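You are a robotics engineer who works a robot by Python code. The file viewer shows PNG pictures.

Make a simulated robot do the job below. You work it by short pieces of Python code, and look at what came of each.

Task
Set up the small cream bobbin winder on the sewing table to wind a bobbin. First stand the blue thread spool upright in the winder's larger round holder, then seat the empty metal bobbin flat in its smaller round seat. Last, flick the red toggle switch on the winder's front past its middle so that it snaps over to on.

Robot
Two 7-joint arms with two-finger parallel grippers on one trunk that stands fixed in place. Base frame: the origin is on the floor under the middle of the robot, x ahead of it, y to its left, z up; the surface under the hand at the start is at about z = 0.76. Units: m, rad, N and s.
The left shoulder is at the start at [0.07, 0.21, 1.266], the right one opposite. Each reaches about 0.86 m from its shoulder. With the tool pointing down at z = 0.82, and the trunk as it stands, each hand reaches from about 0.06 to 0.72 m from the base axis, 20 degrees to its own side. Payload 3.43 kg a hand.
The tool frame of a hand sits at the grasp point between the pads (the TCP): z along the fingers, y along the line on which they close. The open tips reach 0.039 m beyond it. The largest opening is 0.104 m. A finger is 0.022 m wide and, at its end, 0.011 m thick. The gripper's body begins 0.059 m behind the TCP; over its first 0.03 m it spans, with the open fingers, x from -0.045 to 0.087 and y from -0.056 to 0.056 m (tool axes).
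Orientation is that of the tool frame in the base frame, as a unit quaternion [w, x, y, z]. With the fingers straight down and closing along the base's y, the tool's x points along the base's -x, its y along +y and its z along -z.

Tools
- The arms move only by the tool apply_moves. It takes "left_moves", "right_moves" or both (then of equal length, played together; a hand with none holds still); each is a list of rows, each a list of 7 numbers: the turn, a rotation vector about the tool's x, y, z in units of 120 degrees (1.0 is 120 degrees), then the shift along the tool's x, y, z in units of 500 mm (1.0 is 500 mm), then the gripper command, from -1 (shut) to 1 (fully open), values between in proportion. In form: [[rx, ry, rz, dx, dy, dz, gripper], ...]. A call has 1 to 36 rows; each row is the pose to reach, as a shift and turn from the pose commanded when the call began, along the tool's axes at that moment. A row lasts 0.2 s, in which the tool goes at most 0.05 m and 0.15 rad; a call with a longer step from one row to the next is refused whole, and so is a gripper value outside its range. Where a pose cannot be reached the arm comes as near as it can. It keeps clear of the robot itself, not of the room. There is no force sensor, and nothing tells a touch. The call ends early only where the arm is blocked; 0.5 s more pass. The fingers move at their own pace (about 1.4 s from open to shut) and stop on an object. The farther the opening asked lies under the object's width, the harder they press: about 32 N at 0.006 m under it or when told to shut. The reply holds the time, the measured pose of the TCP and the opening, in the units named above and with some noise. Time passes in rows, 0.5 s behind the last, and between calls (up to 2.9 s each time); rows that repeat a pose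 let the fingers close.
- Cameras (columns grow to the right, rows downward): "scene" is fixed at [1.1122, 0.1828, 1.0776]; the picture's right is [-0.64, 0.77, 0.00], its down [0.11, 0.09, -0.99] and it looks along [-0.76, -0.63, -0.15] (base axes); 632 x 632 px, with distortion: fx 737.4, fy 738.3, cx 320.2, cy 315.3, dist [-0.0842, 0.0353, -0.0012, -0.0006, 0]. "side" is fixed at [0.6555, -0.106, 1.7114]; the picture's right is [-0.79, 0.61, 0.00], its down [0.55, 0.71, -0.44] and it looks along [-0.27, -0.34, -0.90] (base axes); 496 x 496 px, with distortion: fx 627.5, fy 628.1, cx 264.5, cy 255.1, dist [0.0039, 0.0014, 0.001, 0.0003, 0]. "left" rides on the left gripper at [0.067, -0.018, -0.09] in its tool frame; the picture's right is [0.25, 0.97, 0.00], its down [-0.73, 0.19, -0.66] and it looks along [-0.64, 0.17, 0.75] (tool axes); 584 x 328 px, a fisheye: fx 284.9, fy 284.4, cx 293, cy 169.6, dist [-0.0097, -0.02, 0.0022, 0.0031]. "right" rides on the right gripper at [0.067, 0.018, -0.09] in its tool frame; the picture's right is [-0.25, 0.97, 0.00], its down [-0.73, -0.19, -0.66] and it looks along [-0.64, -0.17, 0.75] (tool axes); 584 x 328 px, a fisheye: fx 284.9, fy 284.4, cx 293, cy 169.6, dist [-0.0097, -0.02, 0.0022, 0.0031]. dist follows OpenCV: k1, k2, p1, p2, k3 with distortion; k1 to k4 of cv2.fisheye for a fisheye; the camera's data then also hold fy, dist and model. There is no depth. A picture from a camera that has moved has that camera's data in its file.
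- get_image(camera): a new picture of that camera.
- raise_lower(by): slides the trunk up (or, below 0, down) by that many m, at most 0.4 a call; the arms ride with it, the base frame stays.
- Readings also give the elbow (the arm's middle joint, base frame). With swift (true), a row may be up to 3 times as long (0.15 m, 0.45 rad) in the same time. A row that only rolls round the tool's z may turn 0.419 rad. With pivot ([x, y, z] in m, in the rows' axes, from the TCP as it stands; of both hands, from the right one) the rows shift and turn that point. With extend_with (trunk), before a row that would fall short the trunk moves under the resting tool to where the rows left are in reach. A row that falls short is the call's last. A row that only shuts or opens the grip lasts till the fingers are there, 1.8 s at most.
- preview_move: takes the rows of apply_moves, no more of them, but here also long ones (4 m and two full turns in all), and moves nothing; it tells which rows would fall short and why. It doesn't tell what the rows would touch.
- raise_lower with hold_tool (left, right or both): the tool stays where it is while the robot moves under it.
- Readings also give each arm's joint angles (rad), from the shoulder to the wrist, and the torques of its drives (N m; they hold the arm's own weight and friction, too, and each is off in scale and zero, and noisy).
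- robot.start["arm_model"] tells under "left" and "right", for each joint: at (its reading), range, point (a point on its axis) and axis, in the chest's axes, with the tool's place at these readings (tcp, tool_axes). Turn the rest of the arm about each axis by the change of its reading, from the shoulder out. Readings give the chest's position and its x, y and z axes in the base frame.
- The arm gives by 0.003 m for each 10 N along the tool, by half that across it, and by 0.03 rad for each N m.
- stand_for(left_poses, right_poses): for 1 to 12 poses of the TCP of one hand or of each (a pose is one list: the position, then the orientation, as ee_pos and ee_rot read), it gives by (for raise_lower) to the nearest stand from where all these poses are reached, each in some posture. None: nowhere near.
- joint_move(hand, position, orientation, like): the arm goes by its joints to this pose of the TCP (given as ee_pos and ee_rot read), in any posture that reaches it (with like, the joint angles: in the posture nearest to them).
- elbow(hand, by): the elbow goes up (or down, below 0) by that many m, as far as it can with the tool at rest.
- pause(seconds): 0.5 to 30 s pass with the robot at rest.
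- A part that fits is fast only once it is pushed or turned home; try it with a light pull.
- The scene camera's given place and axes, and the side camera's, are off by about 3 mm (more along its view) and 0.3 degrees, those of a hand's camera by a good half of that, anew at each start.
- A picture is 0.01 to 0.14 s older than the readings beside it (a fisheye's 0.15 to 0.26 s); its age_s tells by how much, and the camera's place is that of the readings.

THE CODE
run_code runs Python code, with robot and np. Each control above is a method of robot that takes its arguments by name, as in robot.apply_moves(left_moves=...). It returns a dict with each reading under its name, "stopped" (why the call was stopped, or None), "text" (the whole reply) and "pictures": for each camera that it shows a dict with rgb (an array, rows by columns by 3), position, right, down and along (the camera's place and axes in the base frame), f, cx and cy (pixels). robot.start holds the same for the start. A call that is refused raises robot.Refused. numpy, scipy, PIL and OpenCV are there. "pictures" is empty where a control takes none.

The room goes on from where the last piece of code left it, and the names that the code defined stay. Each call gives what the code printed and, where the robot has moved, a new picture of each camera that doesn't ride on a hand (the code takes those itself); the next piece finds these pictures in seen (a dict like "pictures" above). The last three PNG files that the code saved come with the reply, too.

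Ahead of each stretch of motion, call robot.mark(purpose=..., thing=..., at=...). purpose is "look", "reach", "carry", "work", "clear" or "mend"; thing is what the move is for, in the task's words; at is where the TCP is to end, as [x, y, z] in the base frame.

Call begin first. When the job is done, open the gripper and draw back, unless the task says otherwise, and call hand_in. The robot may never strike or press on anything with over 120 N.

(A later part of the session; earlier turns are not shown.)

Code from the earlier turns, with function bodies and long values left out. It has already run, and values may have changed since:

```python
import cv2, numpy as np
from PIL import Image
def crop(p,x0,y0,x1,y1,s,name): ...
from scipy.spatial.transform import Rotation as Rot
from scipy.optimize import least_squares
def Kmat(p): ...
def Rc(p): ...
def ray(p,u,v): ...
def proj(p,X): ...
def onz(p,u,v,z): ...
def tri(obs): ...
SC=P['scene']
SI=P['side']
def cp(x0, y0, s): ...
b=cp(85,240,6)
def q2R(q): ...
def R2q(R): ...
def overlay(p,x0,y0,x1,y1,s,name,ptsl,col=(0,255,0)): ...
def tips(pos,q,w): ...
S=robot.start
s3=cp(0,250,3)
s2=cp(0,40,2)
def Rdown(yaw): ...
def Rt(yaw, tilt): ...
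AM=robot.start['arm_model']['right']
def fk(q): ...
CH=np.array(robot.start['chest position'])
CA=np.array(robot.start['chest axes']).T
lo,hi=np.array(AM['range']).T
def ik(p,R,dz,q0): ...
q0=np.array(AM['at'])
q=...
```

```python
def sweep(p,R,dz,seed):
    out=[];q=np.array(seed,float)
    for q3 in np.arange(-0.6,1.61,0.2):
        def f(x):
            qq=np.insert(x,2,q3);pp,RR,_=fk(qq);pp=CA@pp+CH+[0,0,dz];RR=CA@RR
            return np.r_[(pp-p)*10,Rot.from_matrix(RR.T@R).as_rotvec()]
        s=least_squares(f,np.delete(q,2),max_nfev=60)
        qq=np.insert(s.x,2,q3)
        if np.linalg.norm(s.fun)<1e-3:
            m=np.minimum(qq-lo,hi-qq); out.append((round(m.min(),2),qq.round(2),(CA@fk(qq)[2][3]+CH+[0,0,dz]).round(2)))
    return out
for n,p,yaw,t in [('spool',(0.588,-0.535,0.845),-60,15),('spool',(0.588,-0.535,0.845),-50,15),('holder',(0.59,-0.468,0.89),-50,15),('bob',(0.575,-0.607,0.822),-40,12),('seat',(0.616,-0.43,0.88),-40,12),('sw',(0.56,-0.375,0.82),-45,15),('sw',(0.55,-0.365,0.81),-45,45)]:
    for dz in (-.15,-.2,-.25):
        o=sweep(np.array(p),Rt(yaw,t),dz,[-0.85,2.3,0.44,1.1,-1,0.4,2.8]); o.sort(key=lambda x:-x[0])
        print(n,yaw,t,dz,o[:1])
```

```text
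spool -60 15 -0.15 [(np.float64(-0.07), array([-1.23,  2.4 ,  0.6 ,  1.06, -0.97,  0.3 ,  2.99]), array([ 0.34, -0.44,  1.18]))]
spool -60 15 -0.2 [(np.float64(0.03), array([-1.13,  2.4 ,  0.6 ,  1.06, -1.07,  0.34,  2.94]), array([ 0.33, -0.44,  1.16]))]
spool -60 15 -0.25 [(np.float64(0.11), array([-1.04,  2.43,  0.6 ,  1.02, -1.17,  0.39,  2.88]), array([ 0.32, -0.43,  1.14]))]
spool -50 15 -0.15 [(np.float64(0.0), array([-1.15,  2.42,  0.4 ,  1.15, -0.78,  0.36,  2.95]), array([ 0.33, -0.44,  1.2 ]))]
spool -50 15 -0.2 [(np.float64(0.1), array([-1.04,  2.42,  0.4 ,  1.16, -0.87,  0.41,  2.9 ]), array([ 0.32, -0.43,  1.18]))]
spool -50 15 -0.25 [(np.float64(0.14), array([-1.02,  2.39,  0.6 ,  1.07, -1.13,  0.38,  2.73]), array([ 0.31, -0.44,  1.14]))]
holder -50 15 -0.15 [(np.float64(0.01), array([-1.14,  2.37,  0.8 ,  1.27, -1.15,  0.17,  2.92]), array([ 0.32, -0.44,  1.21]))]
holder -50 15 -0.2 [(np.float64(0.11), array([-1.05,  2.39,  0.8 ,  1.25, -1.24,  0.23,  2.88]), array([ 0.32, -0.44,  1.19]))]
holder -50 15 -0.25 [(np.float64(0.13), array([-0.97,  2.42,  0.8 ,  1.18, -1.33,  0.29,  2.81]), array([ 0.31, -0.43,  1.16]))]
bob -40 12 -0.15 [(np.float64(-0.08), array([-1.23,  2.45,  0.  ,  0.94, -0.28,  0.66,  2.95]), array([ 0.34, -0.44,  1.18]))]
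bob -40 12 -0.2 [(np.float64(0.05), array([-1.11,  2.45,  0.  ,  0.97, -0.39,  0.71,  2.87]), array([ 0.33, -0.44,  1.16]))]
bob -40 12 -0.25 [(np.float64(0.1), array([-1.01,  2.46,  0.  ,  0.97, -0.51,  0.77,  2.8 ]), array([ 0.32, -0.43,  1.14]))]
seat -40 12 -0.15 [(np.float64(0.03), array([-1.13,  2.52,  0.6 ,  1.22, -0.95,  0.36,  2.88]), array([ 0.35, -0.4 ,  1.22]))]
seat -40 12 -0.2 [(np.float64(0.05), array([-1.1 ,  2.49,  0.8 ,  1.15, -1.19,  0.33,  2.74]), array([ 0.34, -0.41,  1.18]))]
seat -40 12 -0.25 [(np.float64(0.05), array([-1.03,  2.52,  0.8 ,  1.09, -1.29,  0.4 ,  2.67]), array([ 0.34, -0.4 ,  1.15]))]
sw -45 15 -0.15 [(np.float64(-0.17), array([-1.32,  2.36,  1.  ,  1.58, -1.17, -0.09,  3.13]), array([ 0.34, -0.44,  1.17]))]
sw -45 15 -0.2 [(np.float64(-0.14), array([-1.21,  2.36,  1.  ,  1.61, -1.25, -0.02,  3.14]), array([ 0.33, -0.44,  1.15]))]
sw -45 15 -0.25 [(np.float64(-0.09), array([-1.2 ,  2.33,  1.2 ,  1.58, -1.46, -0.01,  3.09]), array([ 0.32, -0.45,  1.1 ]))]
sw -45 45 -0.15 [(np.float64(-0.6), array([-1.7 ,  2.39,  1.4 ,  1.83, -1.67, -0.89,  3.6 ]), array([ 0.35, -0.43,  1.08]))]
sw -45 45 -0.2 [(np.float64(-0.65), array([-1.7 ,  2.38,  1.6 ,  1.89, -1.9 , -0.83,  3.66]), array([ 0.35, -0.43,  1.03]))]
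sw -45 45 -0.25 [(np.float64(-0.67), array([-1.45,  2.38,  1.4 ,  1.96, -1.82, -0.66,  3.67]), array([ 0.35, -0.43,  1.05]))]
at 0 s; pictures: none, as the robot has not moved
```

```python
rng=np.random.default_rng(0)
def best(p,R,dz,n=14):
    out=[]
    for i in range(n):
        qs=lo+(hi-lo)*rng.random(7)
        def f(q):
            pp,RR,_=fk(q);pp=CA@pp+CH+[0,0,dz];RR=CA@RR
            m=np.minimum(q-lo,hi-q)
            return np.r_[(pp-p)*10,Rot.from_matrix(RR.T@R).as_rotvec(),0.03*np.maximum(0,.4-m)]
        s=least_squares(f,qs,bounds=(lo,hi),max_nfev=50)
        if np.linalg.norm(s.fun[:6])<5e-3:
            q=s.x;key=q.round(1)
            if not any(np.abs(o[1]-q).max()<.3 for o in out):
                out.append((float(np.minimum(q-lo,hi-q).min().round(2)),q.round(2),(CA@fk(q)[2][3]+CH+[0,0,dz]).round(2)))
    return sorted(out,key=lambda x:-x[0])
import time;t0=time.time()
for n,p,yaw,t in [('sw',(0.575,-0.39,0.83),-45,0),('sw',(0.56,-0.375,0.82),-45,15),('sw',(0.55,-0.365,0.81),-45,45),('sw',(0.55,-0.365,0.81),-20,45),('sw',(0.55,-0.39,0.81),0,30),('spool',(0.588,-0.535,0.845),-50,15),('spool',(0.588,-0.535,0.845),-50,45)]:
    print(n,yaw,t);
    for o in best(np.array(p),Rt(yaw,t),-.24): print('    ',o)
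print(time.time()-t0)
```

```text
sw -45 0
     (0.37, array([ 2.01,  0.  ,  2.19,  1.28,  1.09,  0.59, -2.07]), array([ 0.4 , -0.24,  1.16]))
     (0.15, array([ 2.01,  0.67, -2.26,  1.2 , -1.32,  0.46,  2.83]), array([ 0.34, -0.41,  1.13]))
     (0.06, array([-1.07,  2.5 ,  0.72,  1.25, -1.19,  0.54,  2.9 ]), array([ 0.34, -0.4 ,  1.15]))
sw -45 15
     (0.18, array([ 2.08, -0.22,  2.24,  1.7 ,  0.76,  0.26, -2.29]), array([ 0.39, -0.15,  1.18]))
sw -45 45
     (0.13, array([ 2.05,  0.6 , -2.39,  2.01, -1.34, -0.53, -2.55]), array([ 0.35, -0.39,  1.15]))
     (0.04, array([ 0.53,  0.63, -0.39,  2.06,  0.17, -1.96,  0.9 ]), array([ 0.24, -0.41,  0.79]))
     (0.0, array([ 2.12, -0.4 ,  2.57,  2.06,  0.07, -0.35, -2.18]), array([ 0.37, -0.09,  1.18]))
sw -20 45
     (0.22, array([ 0.4 ,  0.17,  0.24,  2.14,  0.  , -1.79,  0.09]), array([ 0.23, -0.28,  0.72]))
     (0.19, array([ 0.44,  0.57, -0.3 ,  2.12,  0.89, -1.82, -0.16]), array([ 0.23, -0.39,  0.76]))
     (0.08, array([ 1.91,  1.01, -2.06,  2.11, -1.15, -0.72,  2.92]), array([ 0.27, -0.5 ,  1.08]))
sw 0 30
     (0.4, array([ 1.91,  1.16, -1.95,  1.89, -1.07, -0.23,  2.26]), array([ 0.23, -0.52,  1.07]))
     (0.36, array([-0.79,  2.2 ,  0.43,  1.92, -0.64, -0.13,  2.39]), array([ 0.25, -0.49,  1.16]))
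     (0.1, array([ 2.13, -0.02,  2.29,  1.9 ,  0.88, -0.18,  2.91]), array([ 0.38, -0.23,  1.2 ]))
spool -50 15
     (0.4, array([ 1.92,  0.17,  1.96,  1.1 ,  1.07,  0.4 , -2.07]), array([ 0.4 , -0.3 ,  1.13]))
     (0.12, array([-1.03,  2.38,  0.6 ,  1.08, -1.11,  0.37,  2.74]), array([ 0.32, -0.44,  1.14]))
spool -50 45
     (0.29, array([ 0.6 ,  0.58,  0.1 ,  1.69,  0.  , -1.72,  0.58]), array([ 0.26, -0.41,  0.8 ]))
     (0.28, array([ 0.61,  0.62, -0.02,  1.69,  0.31, -1.72,  0.39]), array([ 0.26, -0.41,  0.81]))
     (0.1, array([ 1.87,  1.04, -1.93,  1.56, -1.3 , -0.61,  2.9 ]), array([ 0.27, -0.5 ,  1.08]))
     (0.0, array([-1.05,  2.19,  0.82,  1.59, -1.14, -0.5 ,  3.  ]), array([ 0.27, -0.49,  1.12]))
     (0.0, array([-0.83,  2.51,  0.14,  1.65, -0.71, -0.27, -3.  ]), array([ 0.31, -0.41,  1.2 ]))
16.122673511505127
at 0 s; pictures: none, as the robot has not moved
```

```python
from scipy.spatial.transform import Slerp
LOG=[]
def snap(st,tag,n=1):
    d={'tag':tag,'p':np.array(st['right_ee_pos']),'R':q2R(st['right_ee_rot']),'w':st['right_gripper_width']}
    for cam in ('right','scene','side'):
        ims=[robot.get_image(camera=cam)['pictures'][cam] for i in range(n)]
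        pic=dict(ims[-1]); pic['rgb']=np.mean([i['rgb'] for i in ims],0).round().astype(np.uint8)
        for k in ('position','right','down','along'): pic[k]=np.mean([i[k] for i in ims],0)
        d[cam]=pic
    LOG.append(d);return d
def show(st):
    print({k:st[k] for k in ('stopped','clock','right_ee_pos','right_ee_rot','right_gripper_width','right_joint angles','right_joint torques','right_elbow','chest position')})
def g_of(w): return float(np.clip(2*w/0.104-1,-1,1))
CMD={'p':np.array(S['right_ee_pos']),'R':Rdown(0),'g':1.0}
def rows_for(path):
    p0,R0_=CMD['p'],CMD['R'];rows=[]
    for p,R,g in path:
        rows.append(list(Rot.from_matrix(R0_.T@R).as_rotvec()/np.radians(120))+list(R0_.T@(np.array(p)-p0)/0.5)+[float(g)])
    return rows
def ease(n):
    t=np.arange(1,n+1)/n
    return 0.5*t+0.5*(0.5-0.5*np.cos(np.pi*t))
def seg(p0,R0_,g0,p1,R1,g1,n,via=None,lin=False):
    sl=Slerp([0,1],Rot.from_matrix([R0_,R1]));o=[]
    p0=np.array(p0,float);p1=np.array(p1,float)
    for s in (np.arange(1,n+1)/n if lin else ease(n)):
        s=min(s,1.)
        p=p0+(p1-p0)*s if via is None else (1-s)**2*p0+2*s*(1-s)*np.array(via)+s*s*p1
        o.append((p,sl(s).as_matrix(),g0+(g1-g0)*s))
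    return o
def to(p,R,g,n,via=None,lin=False): return seg(CMD['p'],CMD['R'],CMD['g'],p,R,g,n,via,lin)
def go(path,**kw):
    st=robot.apply_moves(right_moves=rows_for(path),**kw)
    CMD.update(p=np.array(path[-1][0]),R=path[-1][1],g=path[-1][2]); show(st)
    print('cmd',CMD['p'],'err mm',(np.array(st['right_ee_pos'])-CMD['p'])*1000,'rot err',Rot.from_matrix(q2R(st['right_ee_rot'])@CMD['R'].T).as_rotvec())
    if st['stopped']: print(st['text'])
    return st
def prev(path):
    print(robot.preview_move(right_moves=rows_for(path))['text'])
D0=snap(S,'start',4)
pre=np.array([0.570,-0.523,0.915])
robot.mark(purpose='reach',thing='blue thread spool',at=pre.tolist())
st=robot.raise_lower(by=-0.24,hold_tool='right');show(st);print(st['text'])
CMD.update(p=np.array(st['right_ee_pos']),R=q2R(st['right_ee_rot']))
path=to(pre,Rt(-47,15),g_of(.05),10,via=[0.50,-0.51,1.02])
prev(path)
```

```text
{'stopped': None, 'clock': 4.1, 'right_ee_pos': [0.3536, -0.4871, 1.0428], 'right_ee_rot': [-0.001, 0.0, 1.0, 0.0], 'right_gripper_width': 0.1038, 'right_joint angles': [-0.038, 2.436, 0.052, 1.71, -1.4, 0.852, 1.831], 'right_joint torques': [8.09, 13.13, 5.67, -5.17, 0.12, 0.04, 0.08], 'right_elbow': [0.113, -0.4389, 1.2962], 'chest position': [0.0035, -0.0016, 1.0268]}
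clock: 4.1
left_ee_pos: [0.5529, -0.0799, 0.8853]
left_ee_rot: [0.0, 0.0, 1.0, 0.002]
left_gripper_width: 0.1039
left_joint angles: [2.246, -0.318, -2.475, 1.227, -0.592, 0.937, -2.979]
left_joint torques: [18.07, 7.45, 2.07, -5.87, 0.09, -0.12, 0.03]
left_elbow: [0.3427, 0.0807, 1.2164]
right_ee_pos: [0.3536, -0.4871, 1.0428]
right_ee_rot: [-0.001, 0.0, 1.0, 0.0]
right_gripper_width: 0.1038
right_joint angles: [-0.038, 2.436, 0.052, 1.71, -1.4, 0.852, 1.831]
right_joint torques: [8.09, 13.13, 5.67, -5.17, 0.12, 0.04, 0.08]
right_elbow: [0.113, -0.4389, 1.2962]
trunk travel left (down, up): [-0.521, 0.419]
chest position: [0.0035, -0.0016, 1.0268]
chest axes: [[1.0, 0.0, -0.0033], [0.0, 1.0, 0.0024], [0.0033, -0.0024, 1.0]]
every row is in reach
at 4 s; pictures: scene, side
```

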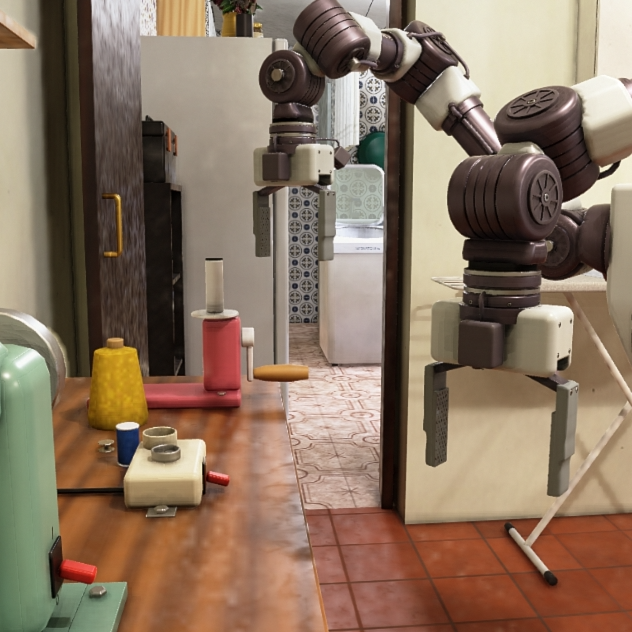

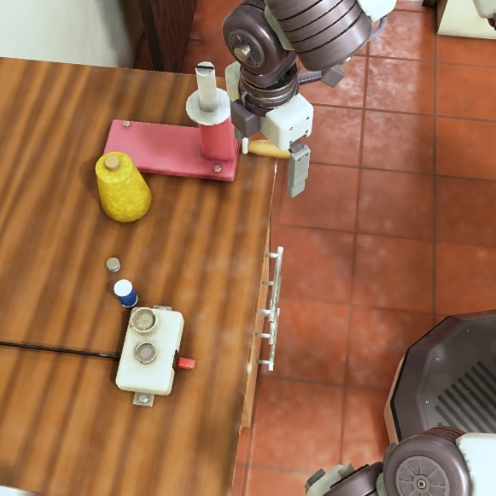

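```python
D1=snap(st,'lowered',4); D1['left']=robot.get_image(camera='left')['pictures']['left']; D1['lp']=st['left_ee_pos'];D1['lq']=st['left_ee_rot']
st=go(path)
D2=snap(st,'pre spool',4)
Image.fromarray(D2['right']['rgb']).resize((1752,984),Image.BICUBIC).save('a.png')
crop(D2['scene'],60,280,260,530,5,'b.png')
Image.fromarray(D1['left']['rgb']).resize((1168,656),Image.BICUBIC).save('c.png')
```

```text
{'stopped': None, 'clock': 7.5, 'right_ee_pos': [0.5689, -0.5217, 0.9155], 'right_ee_rot': [0.121, 0.394, 0.91, -0.05], 'right_gripper_width': 0.0499, 'right_joint angles': [-0.777, 2.419, 0.438, 1.239, -1.121, 0.461, 2.761], 'right_joint torques': [17.86, 9.73, 5.6, -5.24, 0.25, -0.12, 0.04], 'right_elbow': [0.2807, -0.4345, 1.2001], 'chest position': [0.0043, -0.0014, 1.0257]}
cmd [ 0.57  -0.523  0.915] err mm [-1.1  1.3  0.5] rot err [ 0.0025 -0.0037  0.0037]
at 7 s; pictures: scene, side, a.png, b.png, c.png
```

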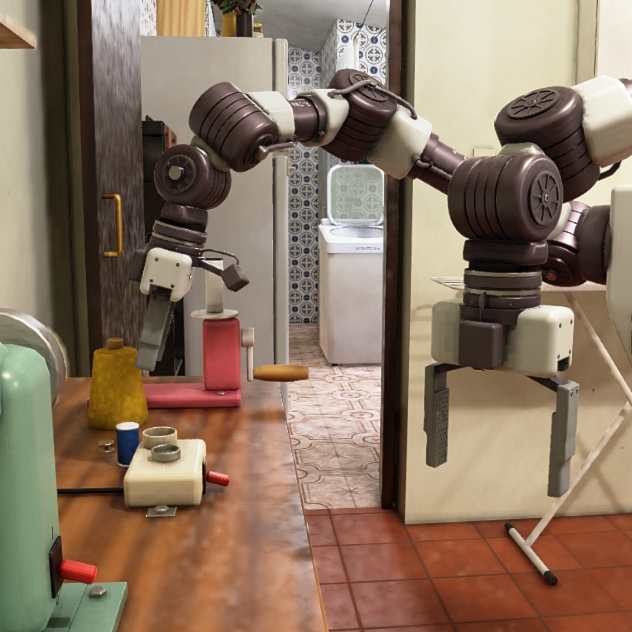

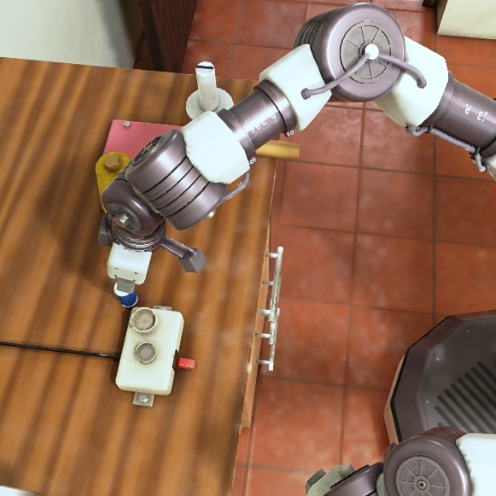

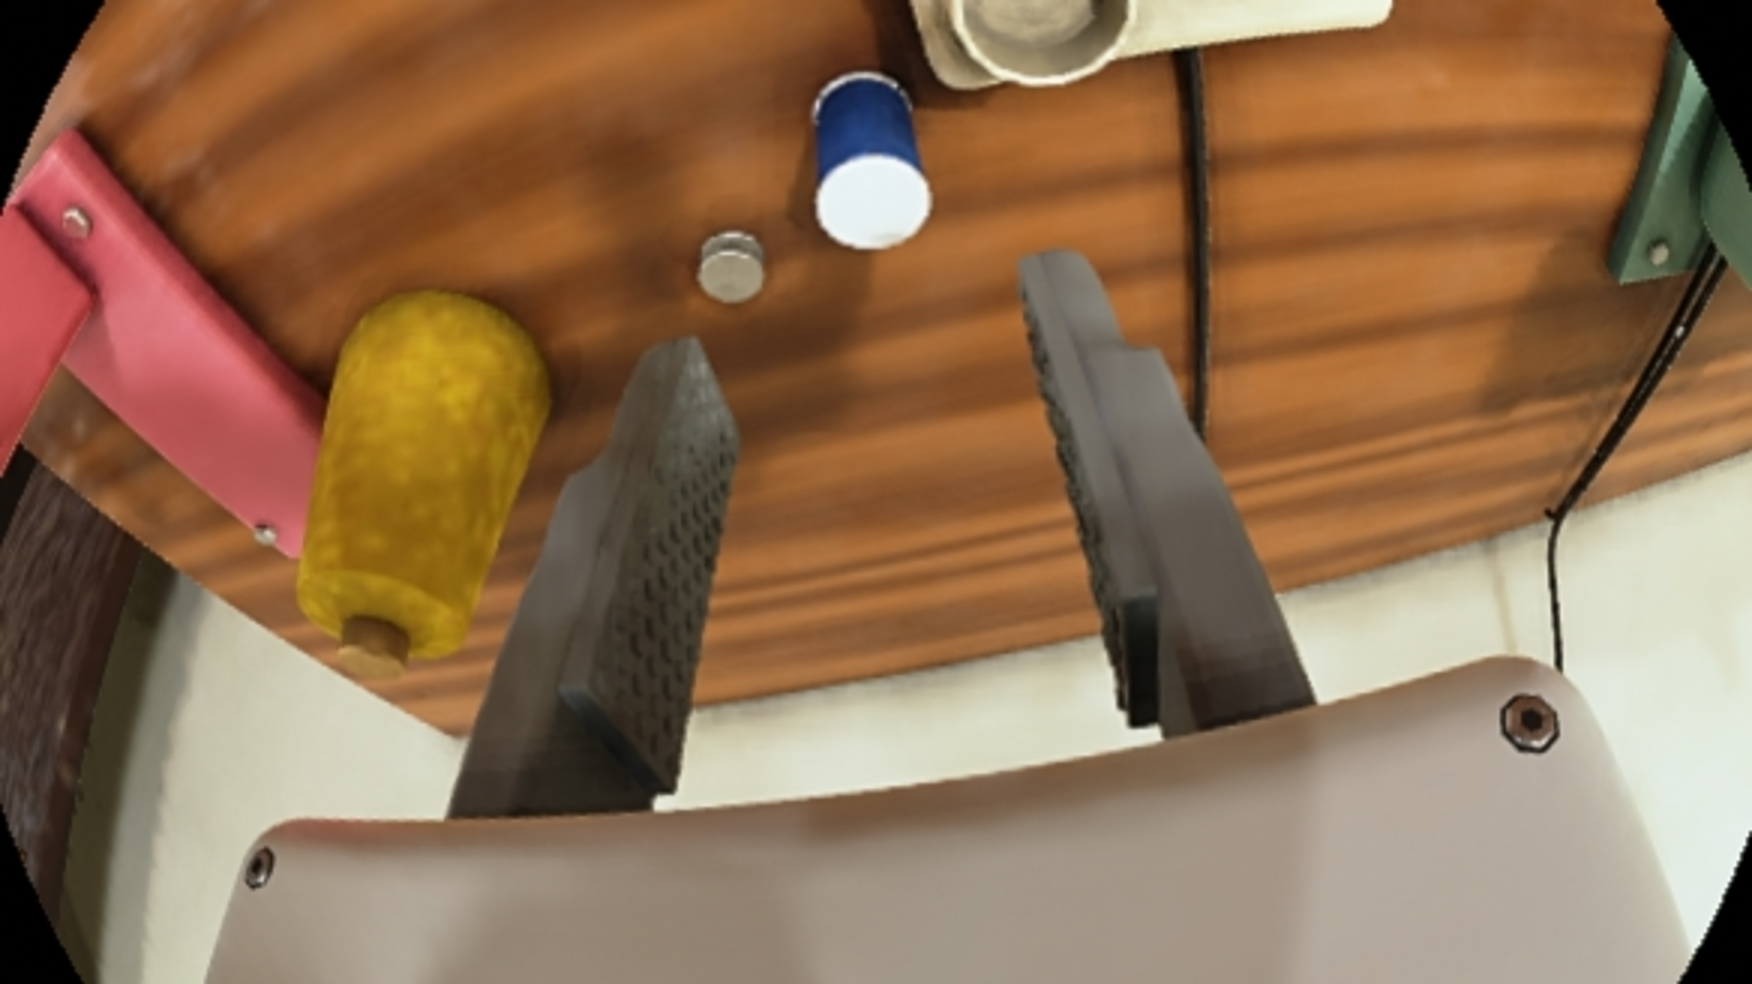

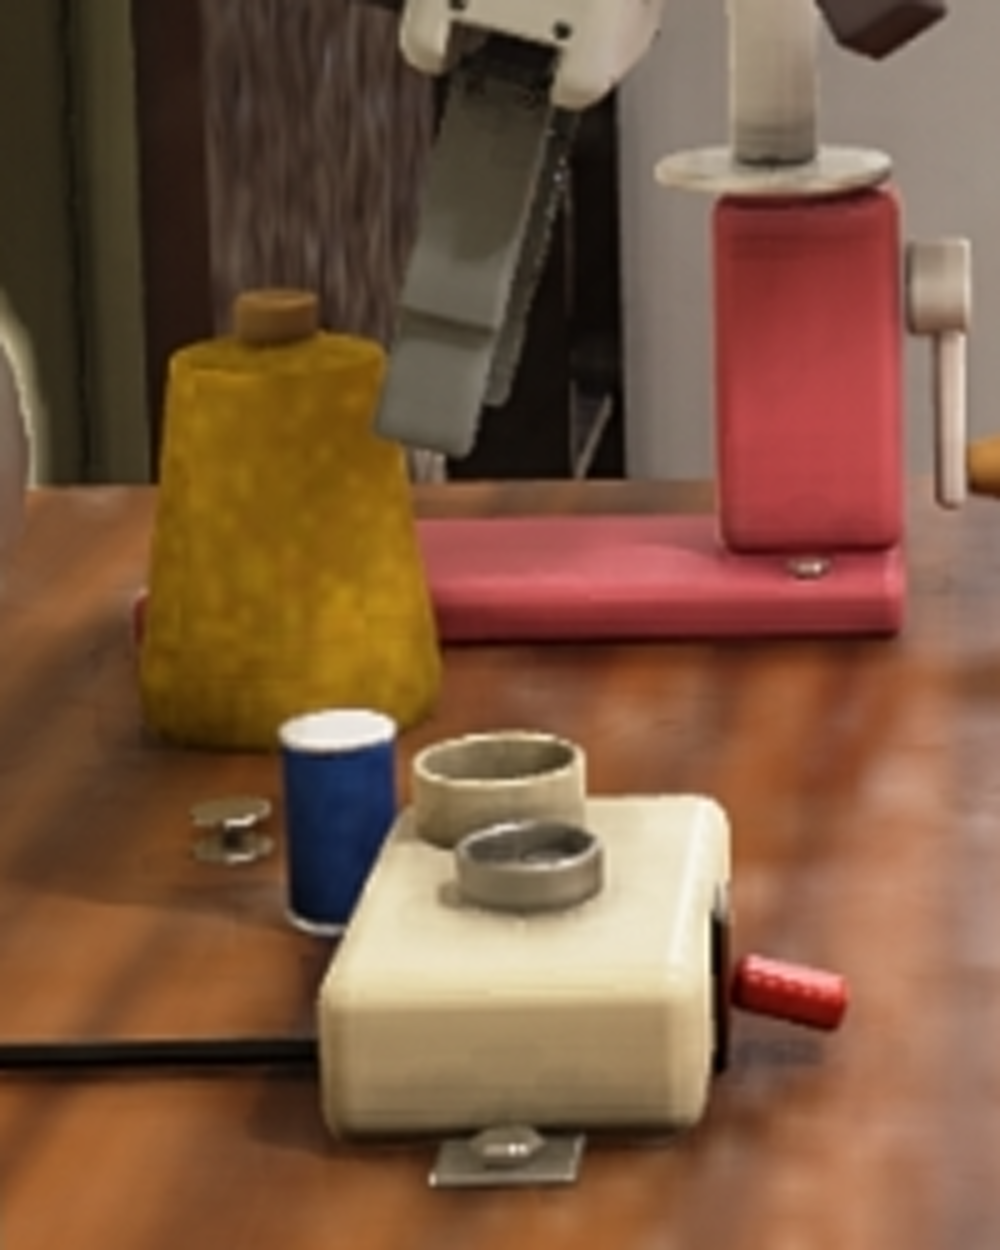

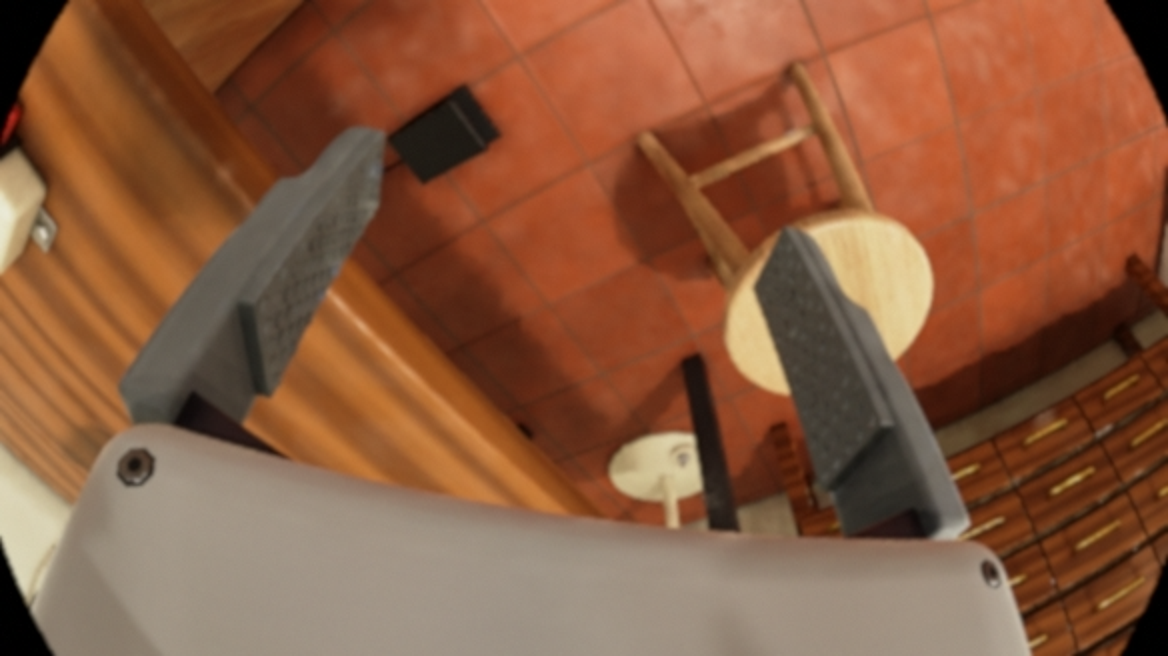

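```python
def toolray(D,u,v):
    p=D['right'];return D['R'].T@(p['position']-D['p']),D['R'].T@ray(p,u,v)
def on_y(D,u,v,y):
    o,d=toolray(D,u,v);return o+d*(y-o[1])/d[1]
def on_x(D,u,v,x):
    o,d=toolray(D,u,v);return o+d*(x-o[0])/d[0]
t3=cp(0,0,3);t2=cp(0,0,2)
print(toolray(D2,100,100)[0],toolray(D0,100,100)[0])
for uv in [(695,337),(740,440),(675,793),(585,688)]: print('L',on_y(D2,*t3(*uv),-.025),on_x(D2,*t3(*uv),.011),on_x(D2,*t3(*uv),-.011))
for uv in [(1020,262),(1120,598),(1128,725)]: print('R',on_x(D2,*t3(*uv),.011),on_x(D2,*t3(*uv),-.011))
for uv in [(381,235),(410,292),(340,492),(288,430)]: print('L0',on_y(D0,*t2(*uv),-.052))
for uv in [(780,138),(785,205),(905,314),(895,404)]: print('R0',on_y(D0,*t2(*uv),.052))
crop(D2['right'],195,10,385,160,7,'a.png')
crop(D0['right'],130,50,480,260,4,'b.png')
crop(D2['scene'],125,240,205,380,8,'c.png')
```

```text
[ 0.0674  0.0187 -0.0906] [ 0.0669  0.0186 -0.0904]
L [ 0.0132 -0.025   0.0229] [ 0.011  -0.0268  0.0275] [-0.011  -0.0445  0.0735]
L [-0.0073 -0.025   0.0228] [ 0.011  -0.0143 -0.005 ] [-0.011  -0.0272  0.0284]
L [-0.0078 -0.025  -0.0432] [ 0.011  -0.0141 -0.055 ] [-0.011  -0.0269 -0.0411]
L [ 0.0129 -0.025  -0.0434] [ 0.011  -0.0265 -0.0418] [-0.011  -0.0441 -0.0228]
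R [0.011  0.0255 0.0268] [-0.011   0.0282  0.0726]
R [ 0.011   0.0254 -0.0415] [-0.011   0.028  -0.0224]
R [ 0.011   0.0236 -0.0545] [-0.011   0.0255 -0.0405]
L0 [ 0.0107 -0.052   0.034 ]
L0 [-0.0085 -0.052   0.0336]
L0 [-0.0087 -0.052  -0.0327]
L0 [ 0.01  -0.052 -0.032]
R0 [0.0107 0.052  0.0362]
R0 [-0.009   0.052   0.0372]
R0 [ 0.0109  0.052  -0.0323]
R0 [-0.0073  0.052  -0.0341]
at 7 s; pictures: a.png, b.png, c.png
```

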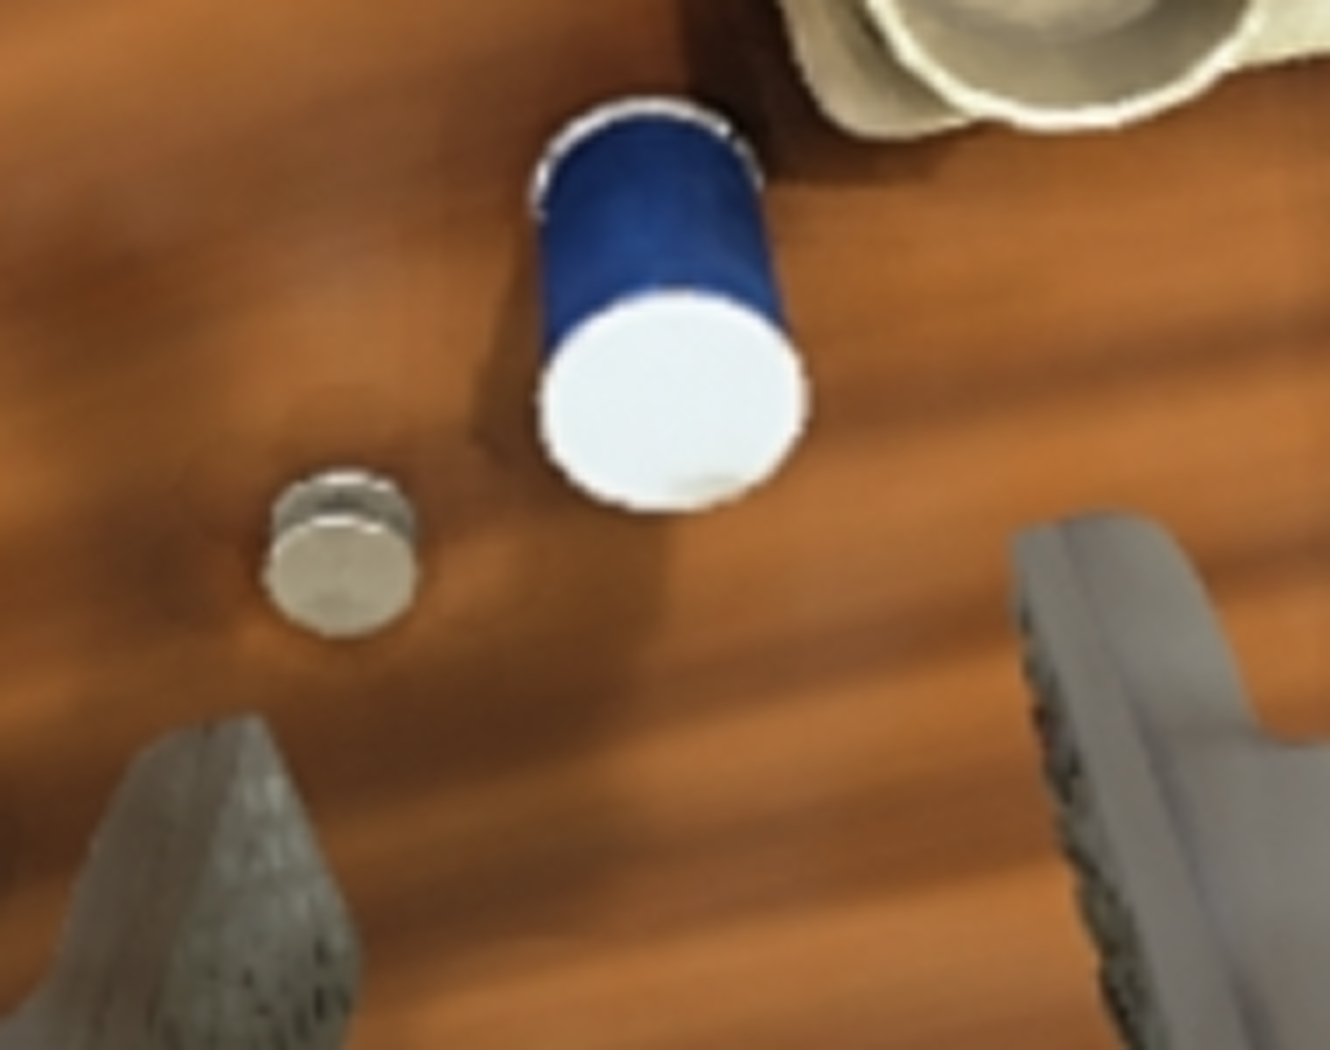

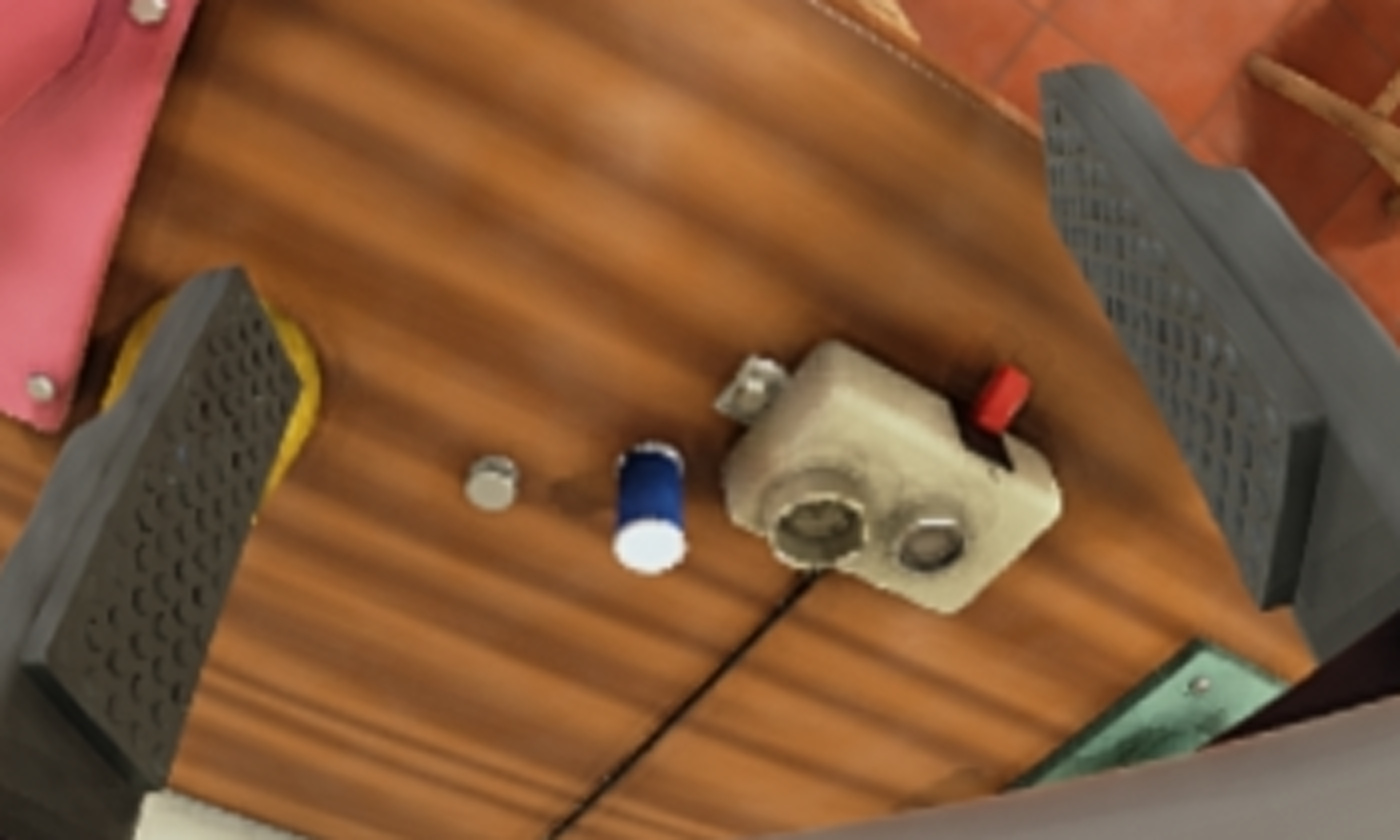

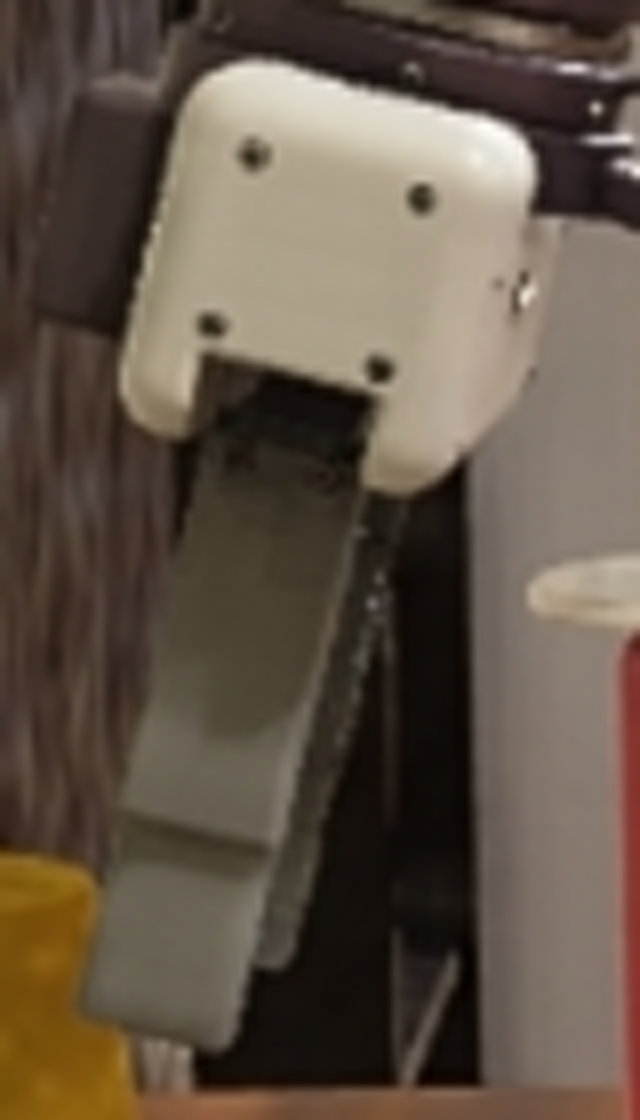

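```python
crop(D1['scene'],410,290,600,510,5,'a.png')
crop(D2['side'],95,235,215,415,7,'b.png')
crop(D2['scene'],85,410,240,525,9,'c.png')
```

```text
at 7 s; pictures: a.png, b.png, c.png
```

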